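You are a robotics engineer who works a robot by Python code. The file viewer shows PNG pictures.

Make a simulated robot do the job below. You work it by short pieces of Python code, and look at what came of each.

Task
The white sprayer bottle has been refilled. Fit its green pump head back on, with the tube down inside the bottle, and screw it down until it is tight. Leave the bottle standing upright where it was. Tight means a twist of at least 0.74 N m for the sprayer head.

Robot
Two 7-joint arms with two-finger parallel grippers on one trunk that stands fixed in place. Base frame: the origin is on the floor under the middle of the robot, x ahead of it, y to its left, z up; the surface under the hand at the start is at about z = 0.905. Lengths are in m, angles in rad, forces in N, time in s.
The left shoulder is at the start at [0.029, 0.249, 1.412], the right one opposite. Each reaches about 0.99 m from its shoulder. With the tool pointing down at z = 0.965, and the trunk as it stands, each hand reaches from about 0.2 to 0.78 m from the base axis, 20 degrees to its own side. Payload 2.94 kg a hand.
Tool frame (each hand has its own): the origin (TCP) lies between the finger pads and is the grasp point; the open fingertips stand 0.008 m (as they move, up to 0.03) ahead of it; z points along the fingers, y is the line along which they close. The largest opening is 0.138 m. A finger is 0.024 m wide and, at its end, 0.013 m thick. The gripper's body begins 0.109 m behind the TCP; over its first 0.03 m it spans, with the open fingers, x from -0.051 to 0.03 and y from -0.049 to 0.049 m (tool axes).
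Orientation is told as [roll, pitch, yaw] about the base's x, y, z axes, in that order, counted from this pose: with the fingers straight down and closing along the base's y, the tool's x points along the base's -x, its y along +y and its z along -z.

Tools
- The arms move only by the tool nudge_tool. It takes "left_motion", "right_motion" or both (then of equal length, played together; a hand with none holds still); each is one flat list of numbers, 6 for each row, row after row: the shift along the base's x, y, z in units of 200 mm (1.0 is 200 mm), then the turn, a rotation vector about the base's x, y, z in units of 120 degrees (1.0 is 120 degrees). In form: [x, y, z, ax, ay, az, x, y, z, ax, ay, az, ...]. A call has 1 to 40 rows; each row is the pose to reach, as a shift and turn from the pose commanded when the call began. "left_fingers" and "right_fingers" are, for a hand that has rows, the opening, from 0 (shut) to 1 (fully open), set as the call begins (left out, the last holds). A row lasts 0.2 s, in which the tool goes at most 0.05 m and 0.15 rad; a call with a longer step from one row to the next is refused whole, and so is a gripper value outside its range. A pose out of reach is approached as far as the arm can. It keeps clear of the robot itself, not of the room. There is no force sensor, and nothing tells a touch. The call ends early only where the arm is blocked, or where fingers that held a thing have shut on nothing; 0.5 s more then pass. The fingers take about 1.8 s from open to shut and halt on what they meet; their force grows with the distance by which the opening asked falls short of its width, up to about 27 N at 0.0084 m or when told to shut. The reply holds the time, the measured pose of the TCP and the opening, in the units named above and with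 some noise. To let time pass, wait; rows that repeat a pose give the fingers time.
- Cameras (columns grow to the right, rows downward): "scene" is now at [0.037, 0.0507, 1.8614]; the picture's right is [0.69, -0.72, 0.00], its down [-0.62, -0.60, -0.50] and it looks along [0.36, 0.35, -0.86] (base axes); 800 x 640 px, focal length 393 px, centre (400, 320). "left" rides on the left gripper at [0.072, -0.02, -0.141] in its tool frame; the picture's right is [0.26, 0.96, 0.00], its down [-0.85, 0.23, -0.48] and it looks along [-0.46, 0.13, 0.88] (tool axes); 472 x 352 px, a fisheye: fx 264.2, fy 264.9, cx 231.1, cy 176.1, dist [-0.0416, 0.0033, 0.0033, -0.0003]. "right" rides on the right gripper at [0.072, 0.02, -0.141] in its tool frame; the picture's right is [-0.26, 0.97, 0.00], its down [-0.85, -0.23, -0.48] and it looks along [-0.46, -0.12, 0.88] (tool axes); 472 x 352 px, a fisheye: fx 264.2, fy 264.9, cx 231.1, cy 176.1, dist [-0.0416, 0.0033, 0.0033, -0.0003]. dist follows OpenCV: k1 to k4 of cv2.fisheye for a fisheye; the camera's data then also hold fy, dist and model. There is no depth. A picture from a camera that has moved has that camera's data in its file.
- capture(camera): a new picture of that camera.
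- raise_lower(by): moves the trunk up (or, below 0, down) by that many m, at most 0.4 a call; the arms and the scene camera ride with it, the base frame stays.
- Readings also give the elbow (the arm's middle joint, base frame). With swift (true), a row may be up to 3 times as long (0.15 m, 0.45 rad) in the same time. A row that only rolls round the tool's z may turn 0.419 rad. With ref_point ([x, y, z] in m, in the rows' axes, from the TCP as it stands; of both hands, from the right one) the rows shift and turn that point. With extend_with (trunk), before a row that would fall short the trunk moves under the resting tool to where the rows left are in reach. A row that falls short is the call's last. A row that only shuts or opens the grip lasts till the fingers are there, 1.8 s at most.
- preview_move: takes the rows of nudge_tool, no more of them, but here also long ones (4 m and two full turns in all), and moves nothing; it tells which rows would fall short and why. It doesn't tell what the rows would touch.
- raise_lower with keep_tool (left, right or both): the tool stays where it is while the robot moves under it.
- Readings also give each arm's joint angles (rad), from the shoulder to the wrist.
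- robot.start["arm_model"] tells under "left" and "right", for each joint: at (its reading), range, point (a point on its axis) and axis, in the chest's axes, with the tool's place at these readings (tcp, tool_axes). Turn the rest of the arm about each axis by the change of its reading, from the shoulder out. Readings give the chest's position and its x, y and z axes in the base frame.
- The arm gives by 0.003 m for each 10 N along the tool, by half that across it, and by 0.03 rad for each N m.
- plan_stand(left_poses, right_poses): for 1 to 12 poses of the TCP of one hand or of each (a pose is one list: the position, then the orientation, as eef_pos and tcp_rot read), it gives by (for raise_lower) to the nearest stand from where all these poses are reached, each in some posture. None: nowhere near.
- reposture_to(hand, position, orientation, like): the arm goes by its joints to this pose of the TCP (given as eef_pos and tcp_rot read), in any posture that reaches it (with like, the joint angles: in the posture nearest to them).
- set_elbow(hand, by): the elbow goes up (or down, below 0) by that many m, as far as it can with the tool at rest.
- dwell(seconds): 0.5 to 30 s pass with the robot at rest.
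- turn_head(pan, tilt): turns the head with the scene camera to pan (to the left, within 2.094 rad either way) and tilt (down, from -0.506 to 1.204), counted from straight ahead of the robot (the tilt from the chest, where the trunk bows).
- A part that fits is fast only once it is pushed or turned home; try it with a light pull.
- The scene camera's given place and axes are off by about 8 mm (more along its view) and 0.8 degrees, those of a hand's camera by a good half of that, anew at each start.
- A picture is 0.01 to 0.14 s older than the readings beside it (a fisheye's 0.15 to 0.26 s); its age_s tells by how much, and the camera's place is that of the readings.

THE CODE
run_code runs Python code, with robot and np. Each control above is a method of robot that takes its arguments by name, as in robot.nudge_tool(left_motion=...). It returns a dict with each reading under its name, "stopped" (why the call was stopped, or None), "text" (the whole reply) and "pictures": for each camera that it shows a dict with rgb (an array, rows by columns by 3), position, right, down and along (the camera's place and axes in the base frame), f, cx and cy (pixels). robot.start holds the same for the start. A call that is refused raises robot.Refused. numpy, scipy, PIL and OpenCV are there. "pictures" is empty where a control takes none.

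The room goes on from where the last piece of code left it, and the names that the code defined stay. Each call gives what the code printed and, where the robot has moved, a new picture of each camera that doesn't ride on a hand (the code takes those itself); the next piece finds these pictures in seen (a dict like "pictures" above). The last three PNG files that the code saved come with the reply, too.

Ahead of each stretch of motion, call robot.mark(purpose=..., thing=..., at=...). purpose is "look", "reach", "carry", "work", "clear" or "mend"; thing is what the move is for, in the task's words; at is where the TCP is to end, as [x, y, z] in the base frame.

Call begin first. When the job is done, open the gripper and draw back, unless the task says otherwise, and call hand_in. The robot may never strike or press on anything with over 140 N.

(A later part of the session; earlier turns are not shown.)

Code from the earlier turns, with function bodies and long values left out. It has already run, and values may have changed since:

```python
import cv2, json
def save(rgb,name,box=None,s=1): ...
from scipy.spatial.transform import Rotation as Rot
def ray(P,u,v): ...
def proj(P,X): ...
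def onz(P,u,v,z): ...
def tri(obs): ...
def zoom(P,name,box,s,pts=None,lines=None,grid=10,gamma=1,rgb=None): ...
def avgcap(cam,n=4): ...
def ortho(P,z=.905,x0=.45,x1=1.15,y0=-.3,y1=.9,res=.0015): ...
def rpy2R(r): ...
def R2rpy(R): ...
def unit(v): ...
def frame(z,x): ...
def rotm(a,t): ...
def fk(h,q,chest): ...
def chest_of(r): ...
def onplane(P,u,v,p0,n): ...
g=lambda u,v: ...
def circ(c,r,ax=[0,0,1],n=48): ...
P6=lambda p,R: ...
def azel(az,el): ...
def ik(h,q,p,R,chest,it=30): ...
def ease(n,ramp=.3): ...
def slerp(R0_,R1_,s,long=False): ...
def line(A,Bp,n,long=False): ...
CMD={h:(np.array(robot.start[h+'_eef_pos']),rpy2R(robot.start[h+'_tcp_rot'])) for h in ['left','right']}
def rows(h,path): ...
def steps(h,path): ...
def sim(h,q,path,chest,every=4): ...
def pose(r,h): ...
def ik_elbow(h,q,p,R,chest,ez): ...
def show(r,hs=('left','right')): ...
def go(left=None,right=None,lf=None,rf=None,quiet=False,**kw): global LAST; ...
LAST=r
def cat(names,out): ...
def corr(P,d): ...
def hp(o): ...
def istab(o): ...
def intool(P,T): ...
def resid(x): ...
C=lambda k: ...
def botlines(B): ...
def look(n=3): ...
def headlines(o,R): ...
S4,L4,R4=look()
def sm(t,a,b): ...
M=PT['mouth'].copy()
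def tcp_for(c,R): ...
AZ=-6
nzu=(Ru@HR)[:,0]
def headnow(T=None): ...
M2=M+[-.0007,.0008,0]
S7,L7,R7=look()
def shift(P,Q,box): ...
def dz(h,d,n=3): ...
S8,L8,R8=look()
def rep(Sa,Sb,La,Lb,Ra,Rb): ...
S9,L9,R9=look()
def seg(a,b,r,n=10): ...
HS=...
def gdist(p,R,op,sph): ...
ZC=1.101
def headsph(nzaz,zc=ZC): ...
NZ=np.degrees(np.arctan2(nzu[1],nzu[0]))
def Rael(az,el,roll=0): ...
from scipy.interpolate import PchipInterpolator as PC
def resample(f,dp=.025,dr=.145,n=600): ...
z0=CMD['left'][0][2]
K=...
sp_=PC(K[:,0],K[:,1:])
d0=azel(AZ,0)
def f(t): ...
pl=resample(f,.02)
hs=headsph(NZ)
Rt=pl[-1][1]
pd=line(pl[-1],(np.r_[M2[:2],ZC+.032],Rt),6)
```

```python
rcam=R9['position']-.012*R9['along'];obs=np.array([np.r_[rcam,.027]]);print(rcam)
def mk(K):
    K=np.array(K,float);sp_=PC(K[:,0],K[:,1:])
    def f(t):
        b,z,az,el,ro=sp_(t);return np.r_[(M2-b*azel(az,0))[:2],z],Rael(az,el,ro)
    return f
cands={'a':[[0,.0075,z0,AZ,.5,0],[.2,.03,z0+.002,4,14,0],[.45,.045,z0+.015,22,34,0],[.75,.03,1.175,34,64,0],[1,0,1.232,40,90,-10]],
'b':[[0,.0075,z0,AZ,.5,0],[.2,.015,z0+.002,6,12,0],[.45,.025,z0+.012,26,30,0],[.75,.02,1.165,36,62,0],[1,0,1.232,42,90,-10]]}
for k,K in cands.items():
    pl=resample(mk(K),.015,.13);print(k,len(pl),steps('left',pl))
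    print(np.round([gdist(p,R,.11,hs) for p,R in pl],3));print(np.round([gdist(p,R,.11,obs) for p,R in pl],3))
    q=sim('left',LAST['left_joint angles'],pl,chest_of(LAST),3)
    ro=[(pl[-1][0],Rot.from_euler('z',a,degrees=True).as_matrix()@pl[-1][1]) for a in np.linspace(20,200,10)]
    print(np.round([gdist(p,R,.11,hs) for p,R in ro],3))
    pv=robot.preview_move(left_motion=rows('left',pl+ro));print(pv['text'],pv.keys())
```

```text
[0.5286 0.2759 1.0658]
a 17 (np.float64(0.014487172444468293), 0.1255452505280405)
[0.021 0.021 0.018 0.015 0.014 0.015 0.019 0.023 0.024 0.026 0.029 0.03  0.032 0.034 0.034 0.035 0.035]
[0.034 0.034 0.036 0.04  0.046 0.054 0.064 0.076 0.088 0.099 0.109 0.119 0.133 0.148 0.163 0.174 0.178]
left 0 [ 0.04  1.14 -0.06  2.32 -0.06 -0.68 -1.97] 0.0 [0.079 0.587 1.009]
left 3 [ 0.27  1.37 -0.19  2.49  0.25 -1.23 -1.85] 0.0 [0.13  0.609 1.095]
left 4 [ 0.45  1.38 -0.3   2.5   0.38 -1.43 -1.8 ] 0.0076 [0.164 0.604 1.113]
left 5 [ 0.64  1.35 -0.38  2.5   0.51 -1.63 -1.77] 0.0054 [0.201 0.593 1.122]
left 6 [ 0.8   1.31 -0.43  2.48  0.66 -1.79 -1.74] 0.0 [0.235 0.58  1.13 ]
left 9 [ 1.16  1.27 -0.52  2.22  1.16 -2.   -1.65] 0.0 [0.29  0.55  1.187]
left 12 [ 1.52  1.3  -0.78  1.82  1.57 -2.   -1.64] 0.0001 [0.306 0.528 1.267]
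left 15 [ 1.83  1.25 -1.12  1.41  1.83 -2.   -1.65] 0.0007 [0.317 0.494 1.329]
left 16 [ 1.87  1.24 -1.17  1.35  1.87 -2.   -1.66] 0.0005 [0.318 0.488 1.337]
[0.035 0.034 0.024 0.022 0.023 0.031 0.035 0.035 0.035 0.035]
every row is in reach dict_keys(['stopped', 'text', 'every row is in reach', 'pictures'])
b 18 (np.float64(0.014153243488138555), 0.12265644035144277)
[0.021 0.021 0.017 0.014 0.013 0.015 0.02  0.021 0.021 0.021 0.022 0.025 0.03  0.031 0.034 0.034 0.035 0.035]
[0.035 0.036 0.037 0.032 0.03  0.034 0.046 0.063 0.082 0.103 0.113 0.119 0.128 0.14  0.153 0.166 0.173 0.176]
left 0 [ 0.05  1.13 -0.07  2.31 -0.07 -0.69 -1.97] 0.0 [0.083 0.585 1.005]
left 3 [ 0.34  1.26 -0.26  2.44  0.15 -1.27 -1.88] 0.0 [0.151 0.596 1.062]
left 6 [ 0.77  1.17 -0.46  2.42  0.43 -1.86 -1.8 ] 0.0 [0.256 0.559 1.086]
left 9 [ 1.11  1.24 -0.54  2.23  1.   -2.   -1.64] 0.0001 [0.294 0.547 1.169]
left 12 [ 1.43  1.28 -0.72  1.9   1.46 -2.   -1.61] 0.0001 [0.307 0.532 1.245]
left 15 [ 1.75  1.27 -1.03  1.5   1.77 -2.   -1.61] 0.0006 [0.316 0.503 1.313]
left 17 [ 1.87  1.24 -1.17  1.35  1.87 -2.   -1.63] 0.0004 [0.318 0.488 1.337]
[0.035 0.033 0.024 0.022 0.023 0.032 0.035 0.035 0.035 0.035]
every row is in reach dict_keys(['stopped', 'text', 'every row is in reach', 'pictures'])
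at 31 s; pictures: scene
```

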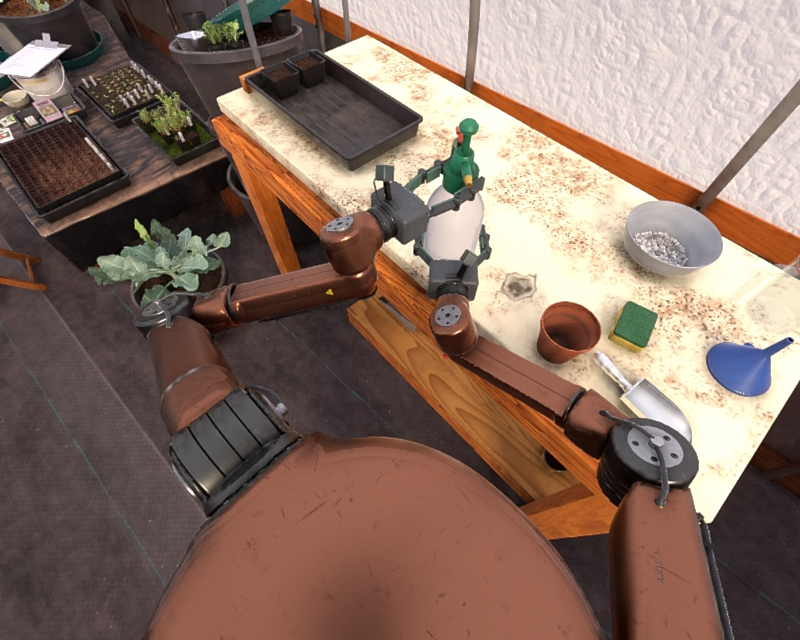

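```python
robot.mark(purpose='reach',thing='green pump head, from above to screw it',at=[float(M2[0]),float(M2[1]),ZC+.032])
r=go(left=[CMD['left']],lf=.8)
S10,L10,R10=look();rep(S9,S10,L9,L10,R9,R10)
K=[[0,.0075,z0,AZ,.5,0],[.2,.018,z0+.001,6,12,0],[.45,.03,z0+.012,23,31,0],[.75,.02,1.165,24,62,-14],[1,0,1.226,24,90,-42]]
pl=resample(mk(K),.015,.13);print(len(pl),steps('left',pl))
print(np.round([gdist(p,R,.11,hs) for p,R in pl],3));print(np.round([gdist(p,R,.11,obs) for p,R in pl],3))
q=sim('left',LAST['left_joint angles'],pl,chest_of(LAST),3)
print(robot.preview_move(left_motion=rows('left',pl))['text'])
def headat(nzaz,zc): return np.r_[M[:2],zc],Rot.from_euler('z',nzaz,degrees=True).as_matrix()
zoom(L10,'l.png',(0,0,472,352),2.4,grid=20,lines=headlines(*headat(NZ,ZC)))
zoom(S10,'s.png',(405,90,525,240),6,gamma=1.,lines=headlines(*headat(NZ,ZC)))
```

```text
left [0.6202 0.3895 1.1203] err [-0.0005  0.0001  0.0024] [-0.0002  0.0051  0.0041] open 0.1101 q [0.042, 1.11, -0.054, 2.297, -0.079, -0.632, -1.976] elb [0.0771, 0.5836, 0.999]
right [0.6259 0.3863 0.9774] err [-0.0005  0.0004  0.0021] [-0.0015 -0.0006 -0.0025] open 0.1192 q [1.417, -0.005, -1.604, 1.229, -0.398, -0.885, -1.206] elb [0.4067, -0.1232, 1.0619]
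t 31.9 stopped None chest [0.0321, -0.0004, 1.1713] [0.9959, -0.0001, -0.0906]
knob [-0.03 -0.04  1.  ] table [-0.   -0.04  1.  ] head in hand [-0.07 -3.74  0.96] [-0.96 -3.6   0.98] left bg [ 0.01 -1.44  0.98] right bg [-0.1  -0.2   0.98]
18 (np.float64(0.012357305148216964), 0.12686464648178702)
[0.021 0.021 0.018 0.015 0.015 0.017 0.02  0.021 0.021 0.021 0.023 0.026 0.027 0.027 0.029 0.032 0.034 0.035]
[0.035 0.035 0.036 0.033 0.032 0.039 0.056 0.076 0.097 0.108 0.118 0.127 0.137 0.144 0.148 0.154 0.159 0.162]
left 0 [ 0.05  1.12 -0.07  2.31 -0.07 -0.69 -1.97] 0.0 [0.083 0.584 1.005]
left 3 [ 0.34  1.27 -0.26  2.46  0.16 -1.3  -1.88] 0.0 [0.152 0.596 1.063]
left 6 [ 0.77  1.2  -0.4   2.43  0.55 -1.84 -1.82] 0.0 [0.251 0.565 1.095]
left 9 [ 1.01  1.2  -0.34  2.21  1.06 -2.   -1.71] 0.0 [0.29  0.548 1.144]
left 12 [ 1.33  1.27 -0.56  1.9   1.46 -2.   -1.54] 0.0 [0.303 0.538 1.224]
left 15 [ 1.7   1.27 -0.96  1.52  1.76 -2.   -1.4 ] 0.0006 [0.315 0.508 1.302]
left 17 [ 1.84  1.24 -1.15  1.37  1.86 -2.   -1.37] 0.0005 [0.319 0.49  1.332]
every row is in reach
at 32 s; pictures: scene, l.png, s.png
```

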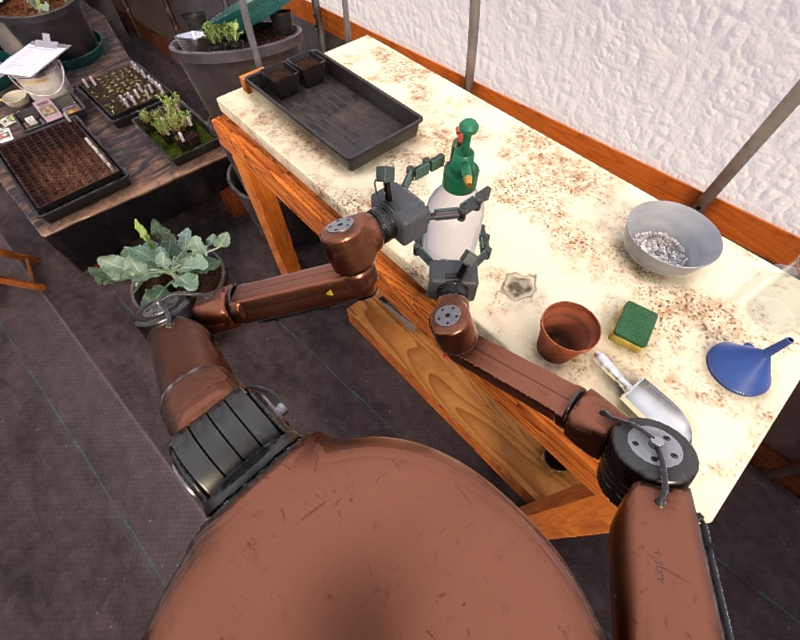

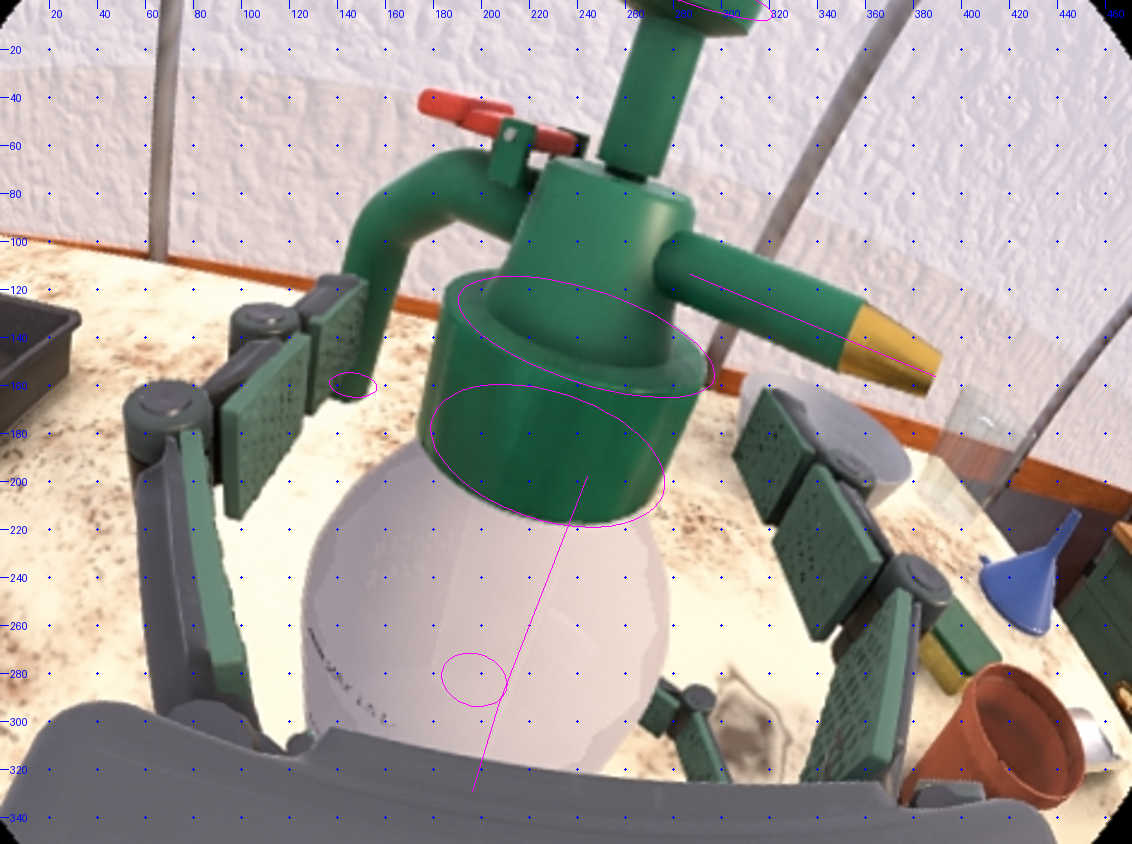

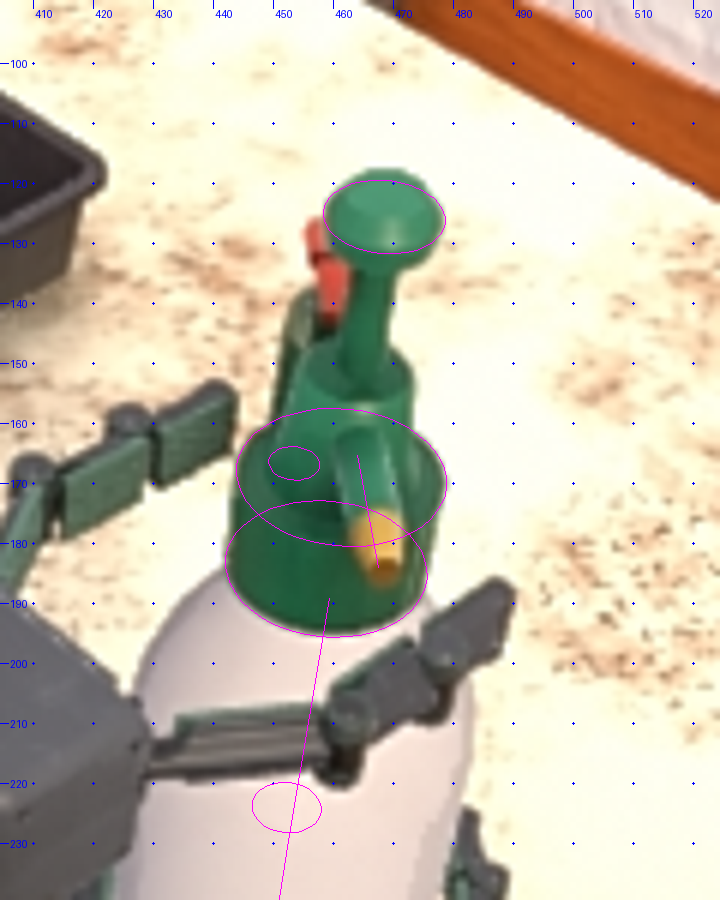

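```python
def Rtop(caz): return Rael(caz,90)
def rollrows(p0,p1,a0,a1,step=23):
    n=max(2,int(np.ceil(abs(a1-a0)/step+1)));w=np.ones(n);w[[0,-1]]=.5;s=np.cumsum(w)/w.sum()
    return [(np.array(p0)+(np.array(p1)-p0)*x,Rtop(a0+(a1-a0)*x)) for x in s]
print(abs(pl[-1][1]-Rtop(66)).max())
CAZ=254
full=pl+rollrows(pl[-1][0],pl[-1][0],66,CAZ)
print(robot.preview_move(left_motion=rows('left',full))['text'])
r=go(left=full);print(r['text'].split('\n')[11])
S11,L11,R11=look()
zoom(L11,'l.png',(0,0,472,352),2.4,grid=20,lines=headlines(*headat(NZ,ZC)))
```

```text
2.220446049250313e-16
every row is in reach
left [0.6288 0.3876 1.2272] err [ 0.0008 -0.0011  0.0012] [0.0022 0.0004 0.0025] open 0.1101 q [2.194, 1.255, -1.724, 1.354, 2.089, -1.777, 1.813] elb [0.2897, 0.4714, 1.3981]
right [0.6258 0.3862 0.9774] err [-0.0006  0.0003  0.0021] [-0.0015 -0.0006 -0.0025] open 0.1192 q [1.424, -0.003, -1.613, 1.23, -0.396, -0.887, -1.196] elb [0.4107, -0.1235, 1.065]
t 38.0 stopped None chest [0.0322, -0.0006, 1.1713] [0.9959, 0.0, -0.0906]
left joints allow a turn about the tool's z of: [4.887, -1.222]
at 38 s; pictures: scene, l.png
```

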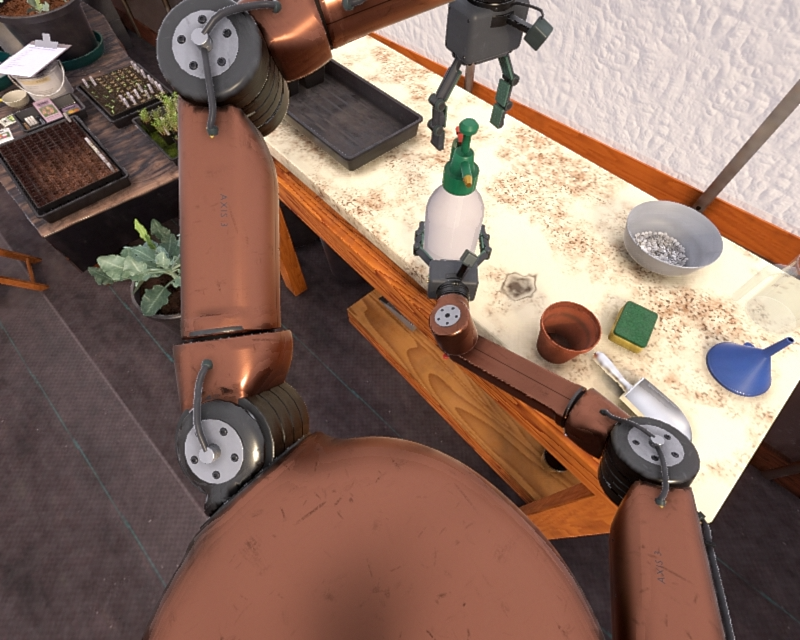

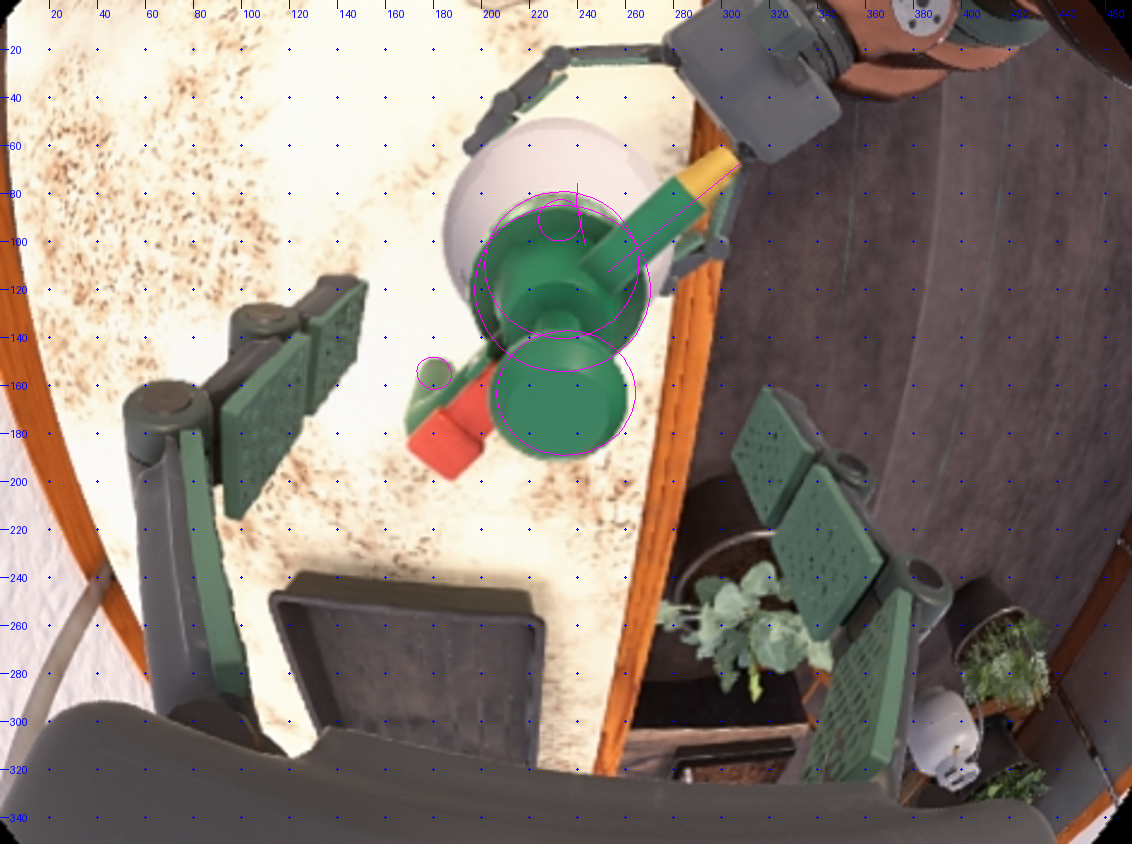

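```python
AX=np.array([.6285,.3887])
r=go(left=line(CMD['left'],(np.r_[AX,ZC+.033],Rtop(CAZ)),7),lf=.65)
S12,L12,R12=look()
zoom(L12,'l.png',(0,0,472,352),2.4,grid=20,lines=headlines(*headat(NZ,ZC)))
zoom(S12,'s.png',(405,70,535,220),6,gamma=1.)
```

```text
left [0.6283 0.3888 1.1343] err [-0.0002  0.0001  0.0003] [0.0022 0.0004 0.0025] open 0.0898 q [2.094, 1.319, -1.768, 1.545, 2.046, -1.593, 1.871] elb [0.2847, 0.4963, 1.3689]
right [0.6258 0.3862 0.9774] err [-0.0006  0.0003  0.0021] [-0.0015 -0.0006 -0.0005] open 0.1192 q [1.426, -0.002, -1.611, 1.234, -0.393, -0.888, -1.197] elb [0.4114, -0.1224, 1.064]
t 39.9 stopped None chest [0.0329, 0.0006, 1.1706] [0.9958, -0.0001, -0.0912]
at 40 s; pictures: scene, l.png, s.png
```

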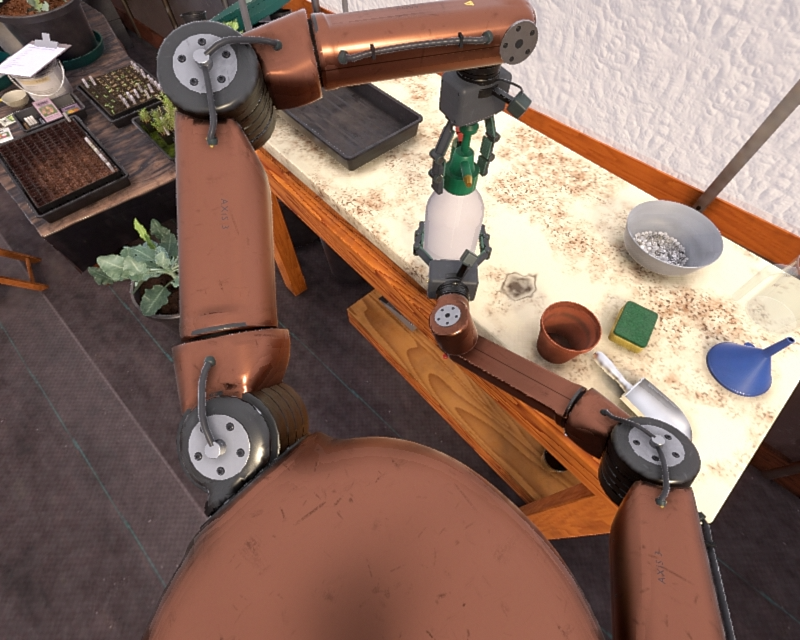

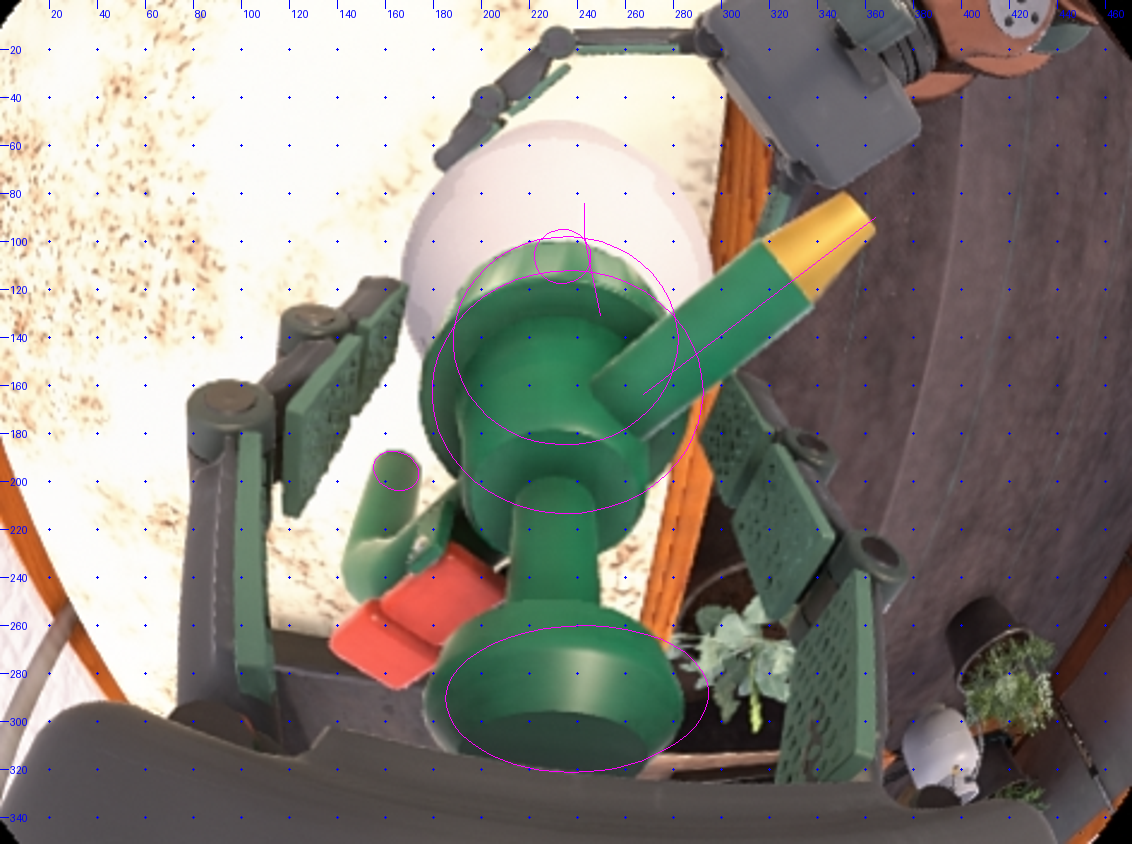

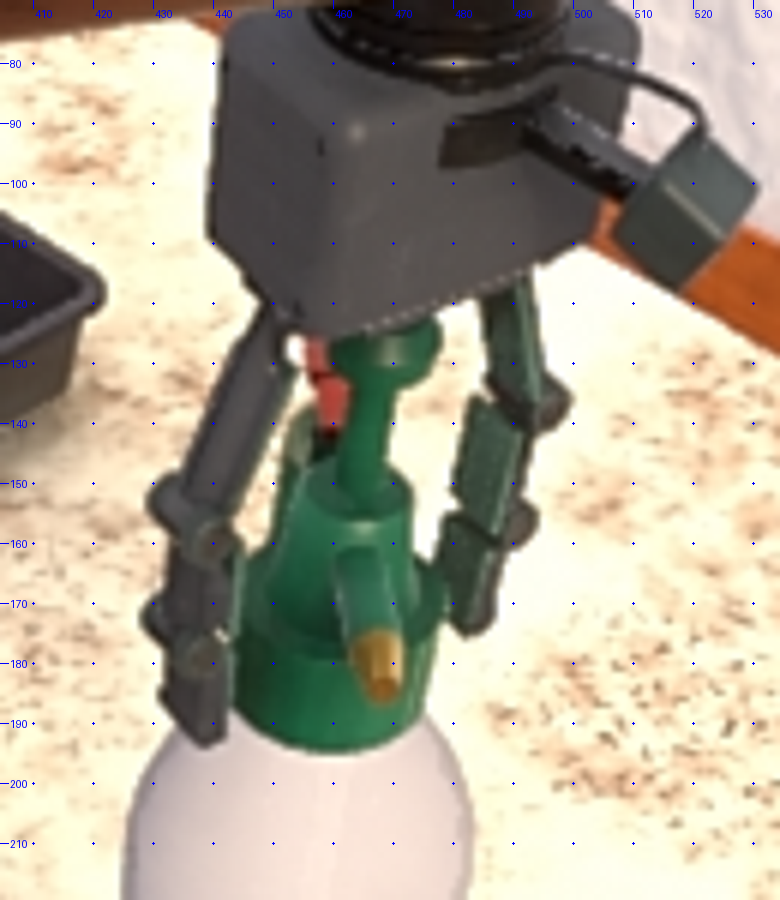

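```python
robot.mark(purpose='work',thing='green pump head',at=[float(AX[0]),float(AX[1]),ZC+.030])
r=go(left=[CMD['left']],lf=0)
S13,L13,R13=look()
def turn(d,dzz,step=18):
    global CAZ
    p=CMD['left'][0];r=go(left=rollrows(p,p+[0,0,dzz],CAZ,CAZ-d,step),quiet=True);CAZ-=d
    return status()
def status():
    out=[]
    for h in ['left','right']:
        p,R=pose(LAST,h);e=Rot.from_matrix(R@CMD[h][1].T).as_rotvec();out.append(e[2])
        print(h,CAZ,'z',round(p[2],4),'dp',p-CMD[h][0],'drot',e,LAST[h+'_opening'],LAST[h+'_joint angles'][6])
    return out
turn(60,-.002)
S14,L14,R14=look()
print('slip',shift(L13,L14,(310,80,365,125)),'right bg',shift(R13,R14,(350,75,440,115)),'bottle in right',shift(R13,R14,(205,75,275,115)))
zoom(L13,'t1.png',(0,0,472,352),1.7,grid=0);zoom(L14,'t2.png',(0,0,472,352),1.7,grid=0);cat(['t1.png','t2.png'],'l.png')
```

```text
left [0.628  0.3872 1.134 ] err [-0.0005 -0.0015  0.    ] [ 0.0016 -0.0015  0.0015] open 0.0658 q [2.094, 1.319, -1.765, 1.545, 2.046, -1.593, 1.871] elb [0.2847, 0.4963, 1.3689]
right [0.6255 0.3862 0.9775] err [-0.0009  0.0003  0.0022] [-0.0018 -0.0035 -0.0044] open 0.1192 q [1.426, -0.003, -1.613, 1.232, -0.394, -0.89, -1.197] elb [0.4114, -0.1224, 1.064]
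t 41.1 stopped None chest [0.033, 0.0004, 1.1706] [0.9958, -0.0001, -0.0913]
left 194 z 1.134 dp [-0.0018 -0.0003  0.002 ] drot [ 0.0039 -0.0032 -0.0013] 0.0658 0.845
right 194 z 0.9774 dp [-0.0008  0.0002  0.0021] drot [-0.0016 -0.0007 -0.0015] 0.1192 -1.197
slip [ 0.86 -3.02  0.35] right bg [-0.28 -0.53  0.93] bottle in right [-0.13  0.04  0.98]
at 43 s; pictures: scene, l.png
```

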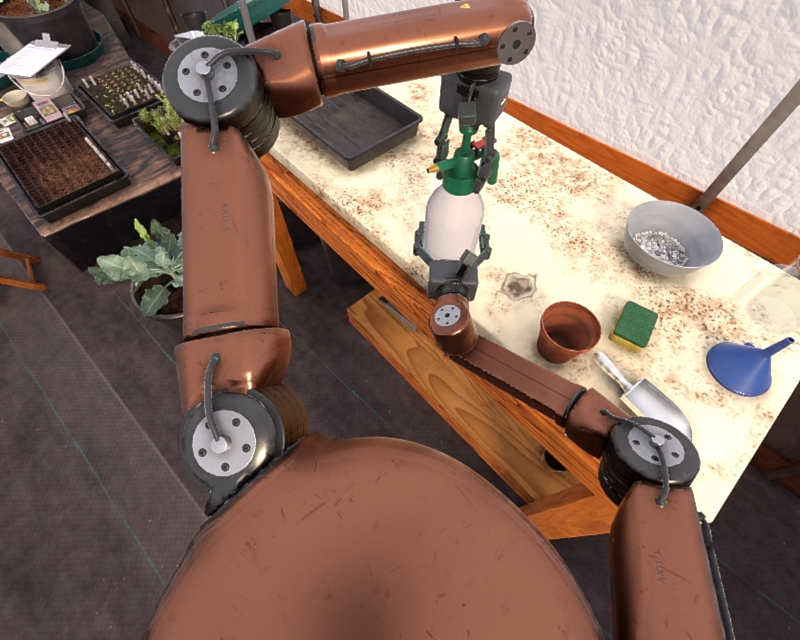

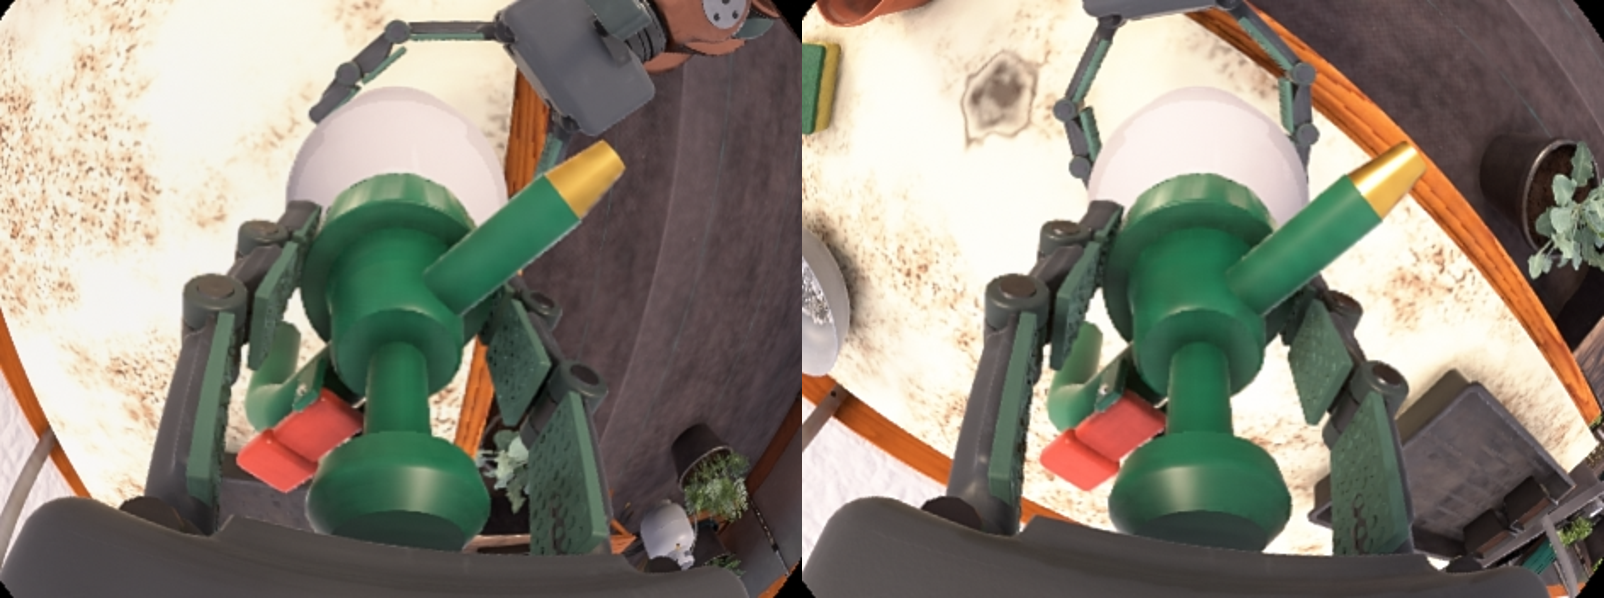

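```python
for z in (1.06,1.085):
    X=onz(S4,467,248.5,z);print(X,np.linalg.norm(X[:2]-AX))
def redc(P):
    a=np.asarray(P['rgb']).astype(float);m=(a[...,0]>1.6*a[...,1])&(a[...,0]>1.6*a[...,2])&(abs(a[...,1]-a[...,2])<25)&(a[...,0]>90)
    n_,lab,st,ce=cv2.connectedComponentsWithStats(m.astype(np.uint8));i=1+st[1:,4].argmax();return ce[i].round(2),st[i,4]
print(redc(L13),redc(L14))
HIST=[]
for i in range(3):
    e=turn(70,-.0006)
    Sx,Lx,Rx=look(2);HIST.append((CAZ,Sx,Lx,Rx))
    print('  red',redc(Lx),'right bg',shift(R13,Rx,(350,75,440,115)),'bottle in right',shift(R13,Rx,(205,75,275,115)))
    if e[0]>.012 or LAST['stopped']:break
zoom(Lx,'l.png',(0,0,472,352),2,grid=0)
zoom(Sx,'s.png',(405,70,535,220),6,gamma=1.,lines=headlines(*headat(CAZ-30,ZC)))
```

```text
[0.5447 0.2921 1.06  ] 0.12786458639439646
[0.5249 0.281  1.085 ] 0.14942168987546603
(array([174.95, 260.84]), np.int32(2191)) (array([176.06, 260.35]), np.int32(2113))
left 124 z 1.1339 dp [-0.0001  0.001   0.0025] drot [-0.0008 -0.0006 -0.0016] 0.0658 -0.361
right 124 z 0.9775 dp [-0.0008  0.0001  0.0022] drot [-0.0008 -0.0013 -0.0035] 0.1192 -1.197
  red (array([ 68.45, 212.7 ]), np.int32(2295)) right bg [-0.32 -0.65  0.95] bottle in right [-0.15  0.05  0.97]
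left 54 z 1.1339 dp [0.0001 0.0011 0.0031] drot [ 0.0007 -0.0042  0.0021] 0.0658 -1.562
right 54 z 0.9777 dp [-0.0012 -0.0001  0.0024] drot [-0.0001 -0.0033 -0.0014] 0.1192 -1.196
  red (array([168.4 , 259.55]), np.int32(1113)) right bg [-0.31 -0.11  0.98] bottle in right [-0.3   0.09  0.97]
left -16 z 1.1321 dp [ 0.0015 -0.0005  0.0019] drot [ 0.0004 -0.0022  0.0027] 0.0658 -2.77
right -16 z 0.9775 dp [-0.001   0.0001  0.0022] drot [-0.0022 -0.0012 -0.0034] 0.1192 -1.199
  red (array([399.56, 227.61]), np.int32(3004)) right bg [-0.23 -0.21  0.97] bottle in right [-0.25  0.13  0.95]
at 47 s; pictures: scene, l.png, s.png
```

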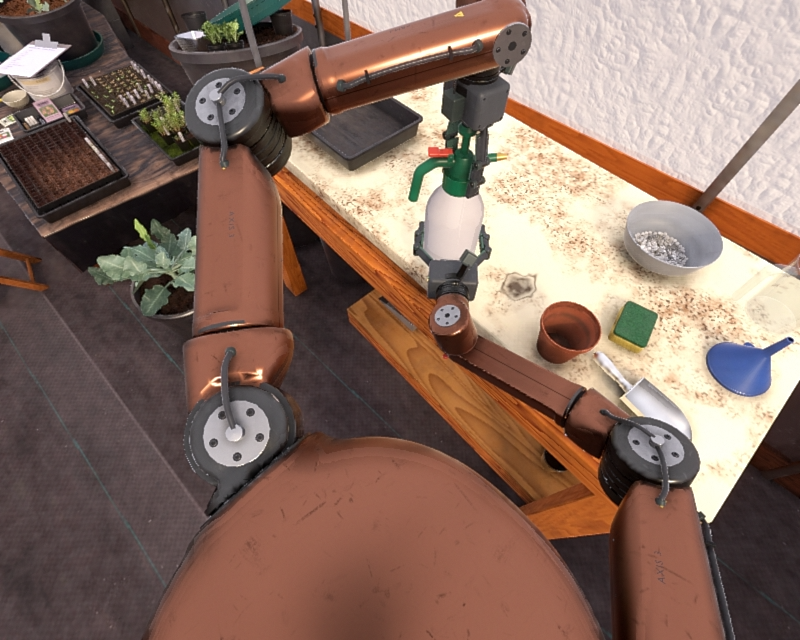

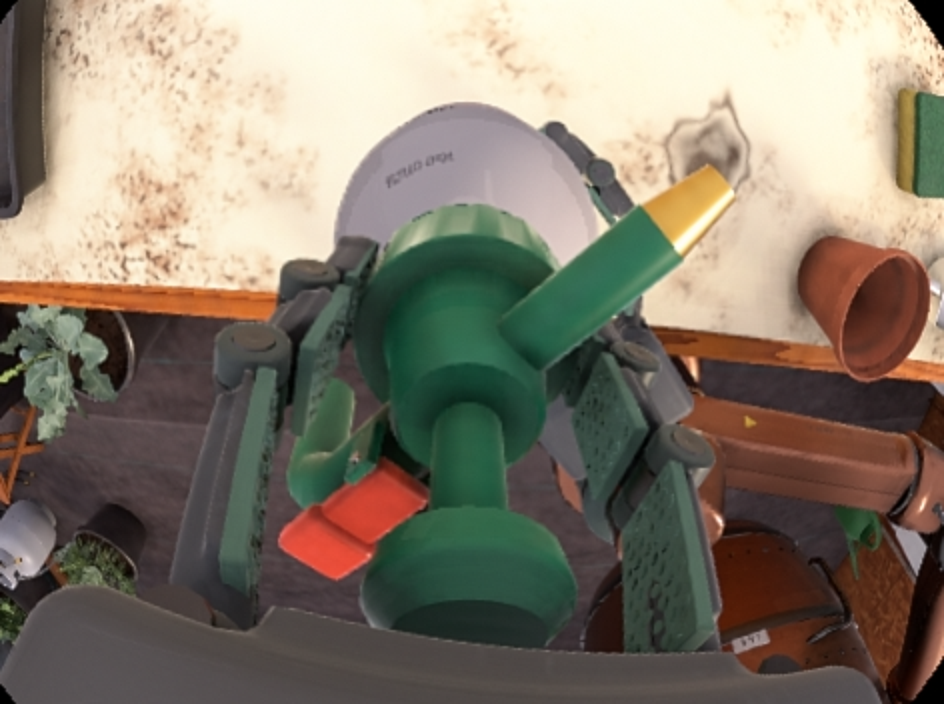

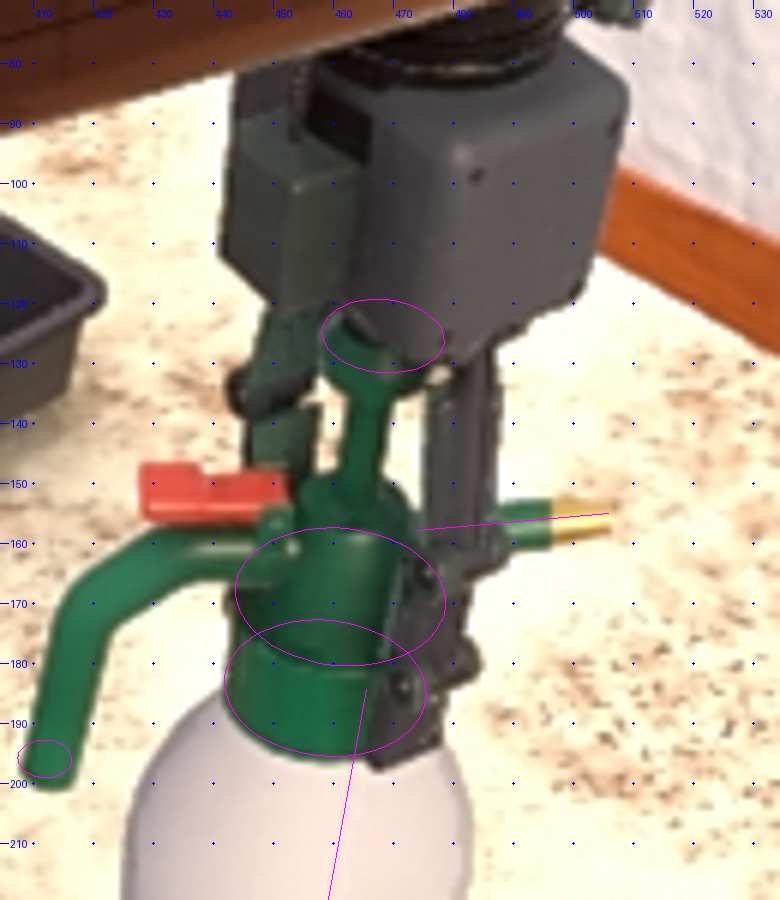

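```python
def rewind(newcaz,zg_):
    global CAZ
    p=CMD['left'][0];top=np.r_[AX,1.222]
    P=[CMD['left']]+line(CMD['left'],(top,Rtop(CAZ)),5)+rollrows(top,top,CAZ,newcaz)
    P+=line(P[-1],(np.r_[AX,zg_],Rtop(newcaz)),6)
    return P
NZ=CAZ-30;hs=headsph(NZ,1.099)
P=rewind(304,1.132)
print(np.round([gdist(p,R,.09,hs) for p,R in P],3));pv=robot.preview_move(left_motion=rows('left',P));print(pv['text'])
assert 'every row' in pv['text']
go(left=P[:1],lf=.65,quiet=True);status()
S15,L15,R15=look()
go(left=P[1:]);CAZ=304
S16,L16,R16=look()
print('knob shift',shift(S12,S16,(459,128,475,140)))
zoom(L16,'l.png',(0,0,472,352),2,grid=0,lines=headlines(*headat(NZ,1.099)))
zoom(S12,'t1.png',(425,110,505,210),8,gamma=1.);zoom(S16,'t2.png',(425,110,505,210),8,gamma=1.);cat(['t1.png','t2.png'],'s.png')
```

```text
[0.01  0.011 0.013 0.02  0.025 0.025 0.024 0.012 0.01  0.011 0.02  0.026 0.026 0.025 0.023 0.012 0.01  0.011 0.022 0.026 0.026 0.026 0.022 0.02
 0.012 0.012 0.012]
every row is in reach
left -16 z 1.1305 dp [ 0.0011 -0.0014  0.0003] drot [ 0.0004 -0.0022  0.0027] 0.089 -2.768
right -16 z 0.9775 dp [-0.0009  0.0001  0.0022] drot [-0.0024 -0.     -0.0025] 0.1192 -1.199
left [0.6276 0.3888 1.1333] err [-0.0009  0.0001  0.0013] [ 0.0053  0.0011 -0.0022] open 0.089 q [2.244, 1.278, -2.005, 1.532, 2.14, -1.501, 2.684] elb [0.2811, 0.48, 1.3994]
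right [0.6256 0.386  0.9774] err [-0.0008  0.0001  0.0021] [-0.0023  0.0001 -0.0005] open 0.1192 q [1.426, -0.002, -1.611, 1.236, -0.391, -0.888, -1.199] elb [0.4108, -0.1236, 1.0652]
t 53.4 stopped None chest [0.0328, 0.0006, 1.1708] [0.9958, -0.0001, -0.0911]
knob shift [ 5.97 -5.49  0.88]
at 53 s; pictures: scene, l.png, s.png
```

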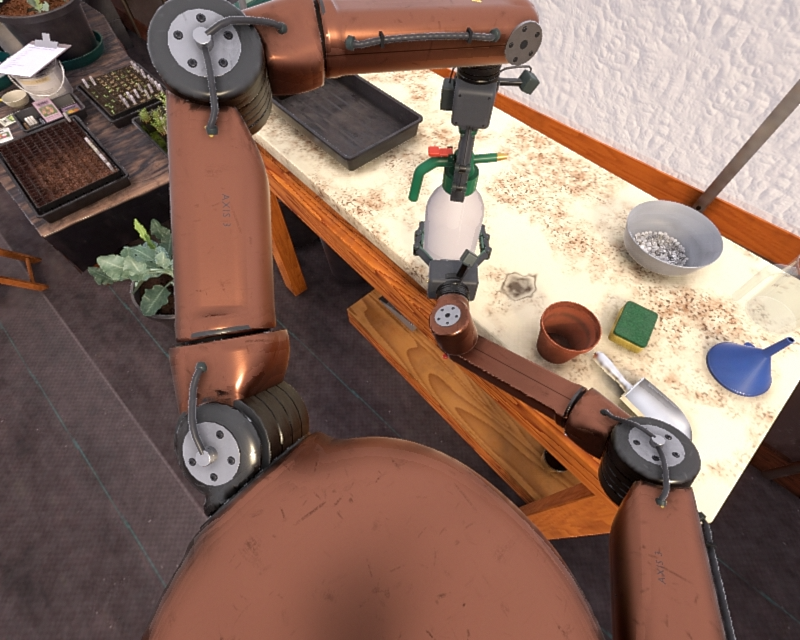

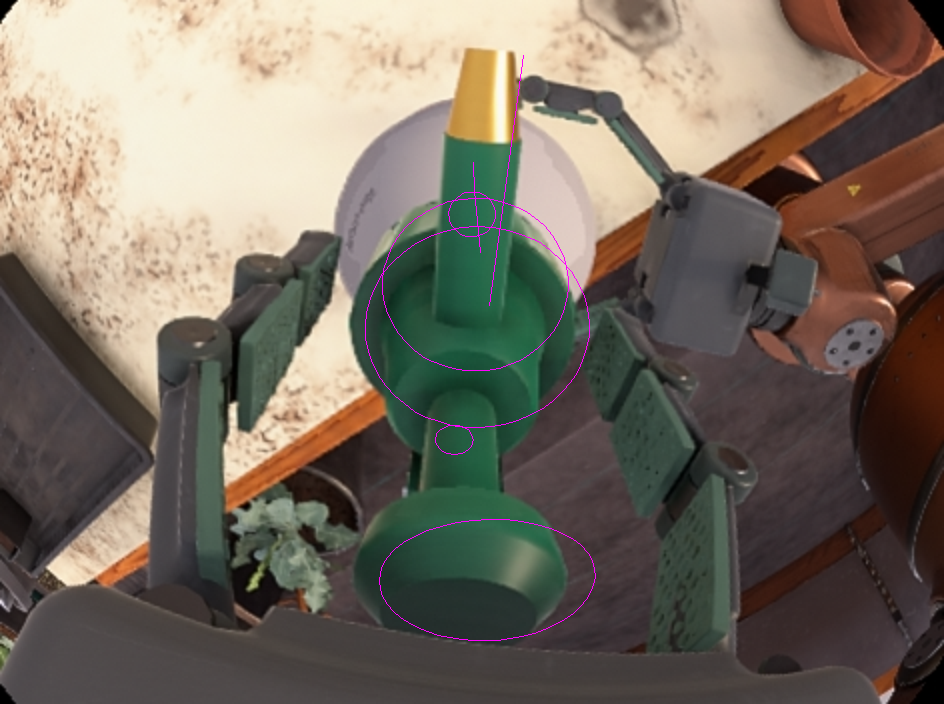

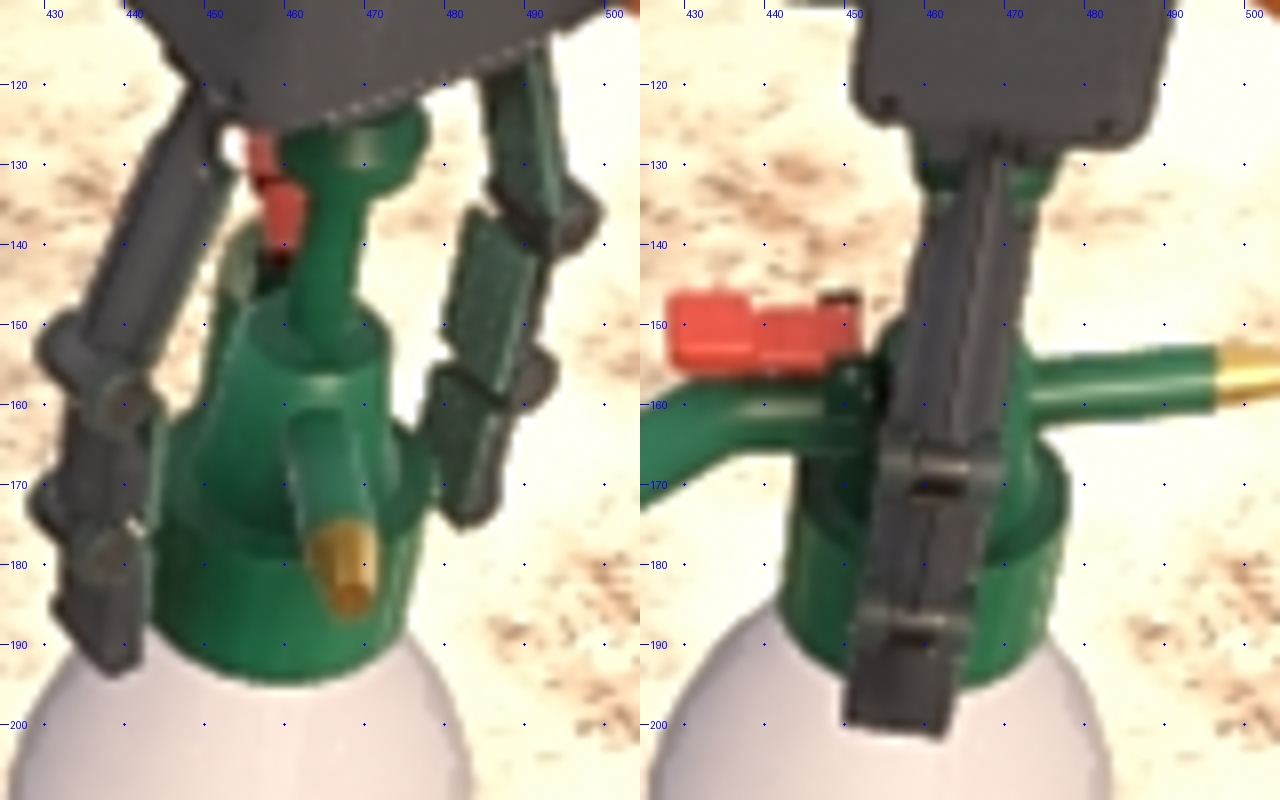

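```python
go(left=[CMD['left']],lf=0,quiet=True);status()
S17,L17,R17=look()
for i in range(5):
    e=turn(55,-.0015 if i==0 else -.0005)
    Sx,Lx,Rx=look(2);HIST.append((CAZ,Sx,Lx,Rx))
    print('  slip',shift(L17,Lx,(226,55,258,90)),'right bg',shift(R17,Rx,(350,75,440,115)),'bottle in right',shift(R13,Rx,(205,75,275,115)))
    if e[0]>.009 or LAST['stopped']:break
zoom(L17,'t1.png',(0,0,472,352),1.7,grid=0);zoom(Lx,'t2.png',(0,0,472,352),1.7,grid=0);cat(['t1.png','t2.png'],'l.png')
zoom(Sx,'s.png',(395,70,535,230),6,gamma=1.,lines=headlines(*headat(CAZ+10,ZC)))
```

```text
left 304 z 1.1336 dp [-0.0005  0.0003  0.0016] drot [ 0.0036  0.     -0.0022] 0.0645 2.684
right 304 z 0.9775 dp [-0.0009  0.0001  0.0022] drot [-0.0017 -0.0008 -0.0025] 0.1192 -1.199
left 249 z 1.1332 dp [0.0007 0.0011 0.0027] drot [ 0.0036 -0.0046  0.0007] 0.0645 1.759
right 249 z 0.9775 dp [-0.0009 -0.      0.0022] drot [-0.0011 -0.0016 -0.0005] 0.1192 -1.199
  slip [0.22 0.04 0.83] right bg [-0.31 -0.01  0.99] bottle in right [ 0.12 -0.13  0.94]
left 194 z 1.1324 dp [-0.0017 -0.0008  0.0024] drot [ 0.0012 -0.0048  0.0047] 0.0645 0.826
right 194 z 0.9774 dp [-0.0009 -0.      0.0021] drot [-0.003   0.0008 -0.0045] 0.1192 -1.199
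  slip [1.02 0.19 0.81] right bg [-0.39 -0.11  0.98] bottle in right [-0.27  0.09  0.96]
left 139 z 1.1324 dp [-0.0005 -0.0008  0.0029] drot [-0.0024 -0.0058  0.0056] 0.0645 -0.112
right 139 z 0.9776 dp [-0.0011 -0.      0.0023] drot [-0.0033 -0.0009 -0.0014] 0.1192 -1.199
  slip [-0.56  0.11  0.67] right bg [-0.37  0.05  0.98] bottle in right [-0.28  0.12  0.97]
left 84 z 1.1313 dp [0.0001 0.0002 0.0023] drot [-0.0022 -0.0018 -0.0015] 0.0645 -1.065
right 84 z 0.9775 dp [-0.001  -0.      0.0022] drot [-0.0029 -0.0005 -0.0024] 0.1192 -1.201
  slip [-0.77 -0.01  0.95] right bg [-0.31 -0.17  0.98] bottle in right [-0.18  0.08  0.97]
left 29 z 1.1308 dp [0.0002 0.     0.0023] drot [-0.0029  0.0029  0.0464] 0.0645 -1.963
right 29 z 0.9776 dp [-0.0018  0.0012  0.0023] drot [-0.0023  0.0001 -0.0405] 0.1192 -1.218
  slip [-3.07  0.92  0.92] right bg [-7.44 -1.39  0.88] bottle in right [-0.1  -0.01  0.98]
at 62 s; pictures: scene, l.png, s.png
```

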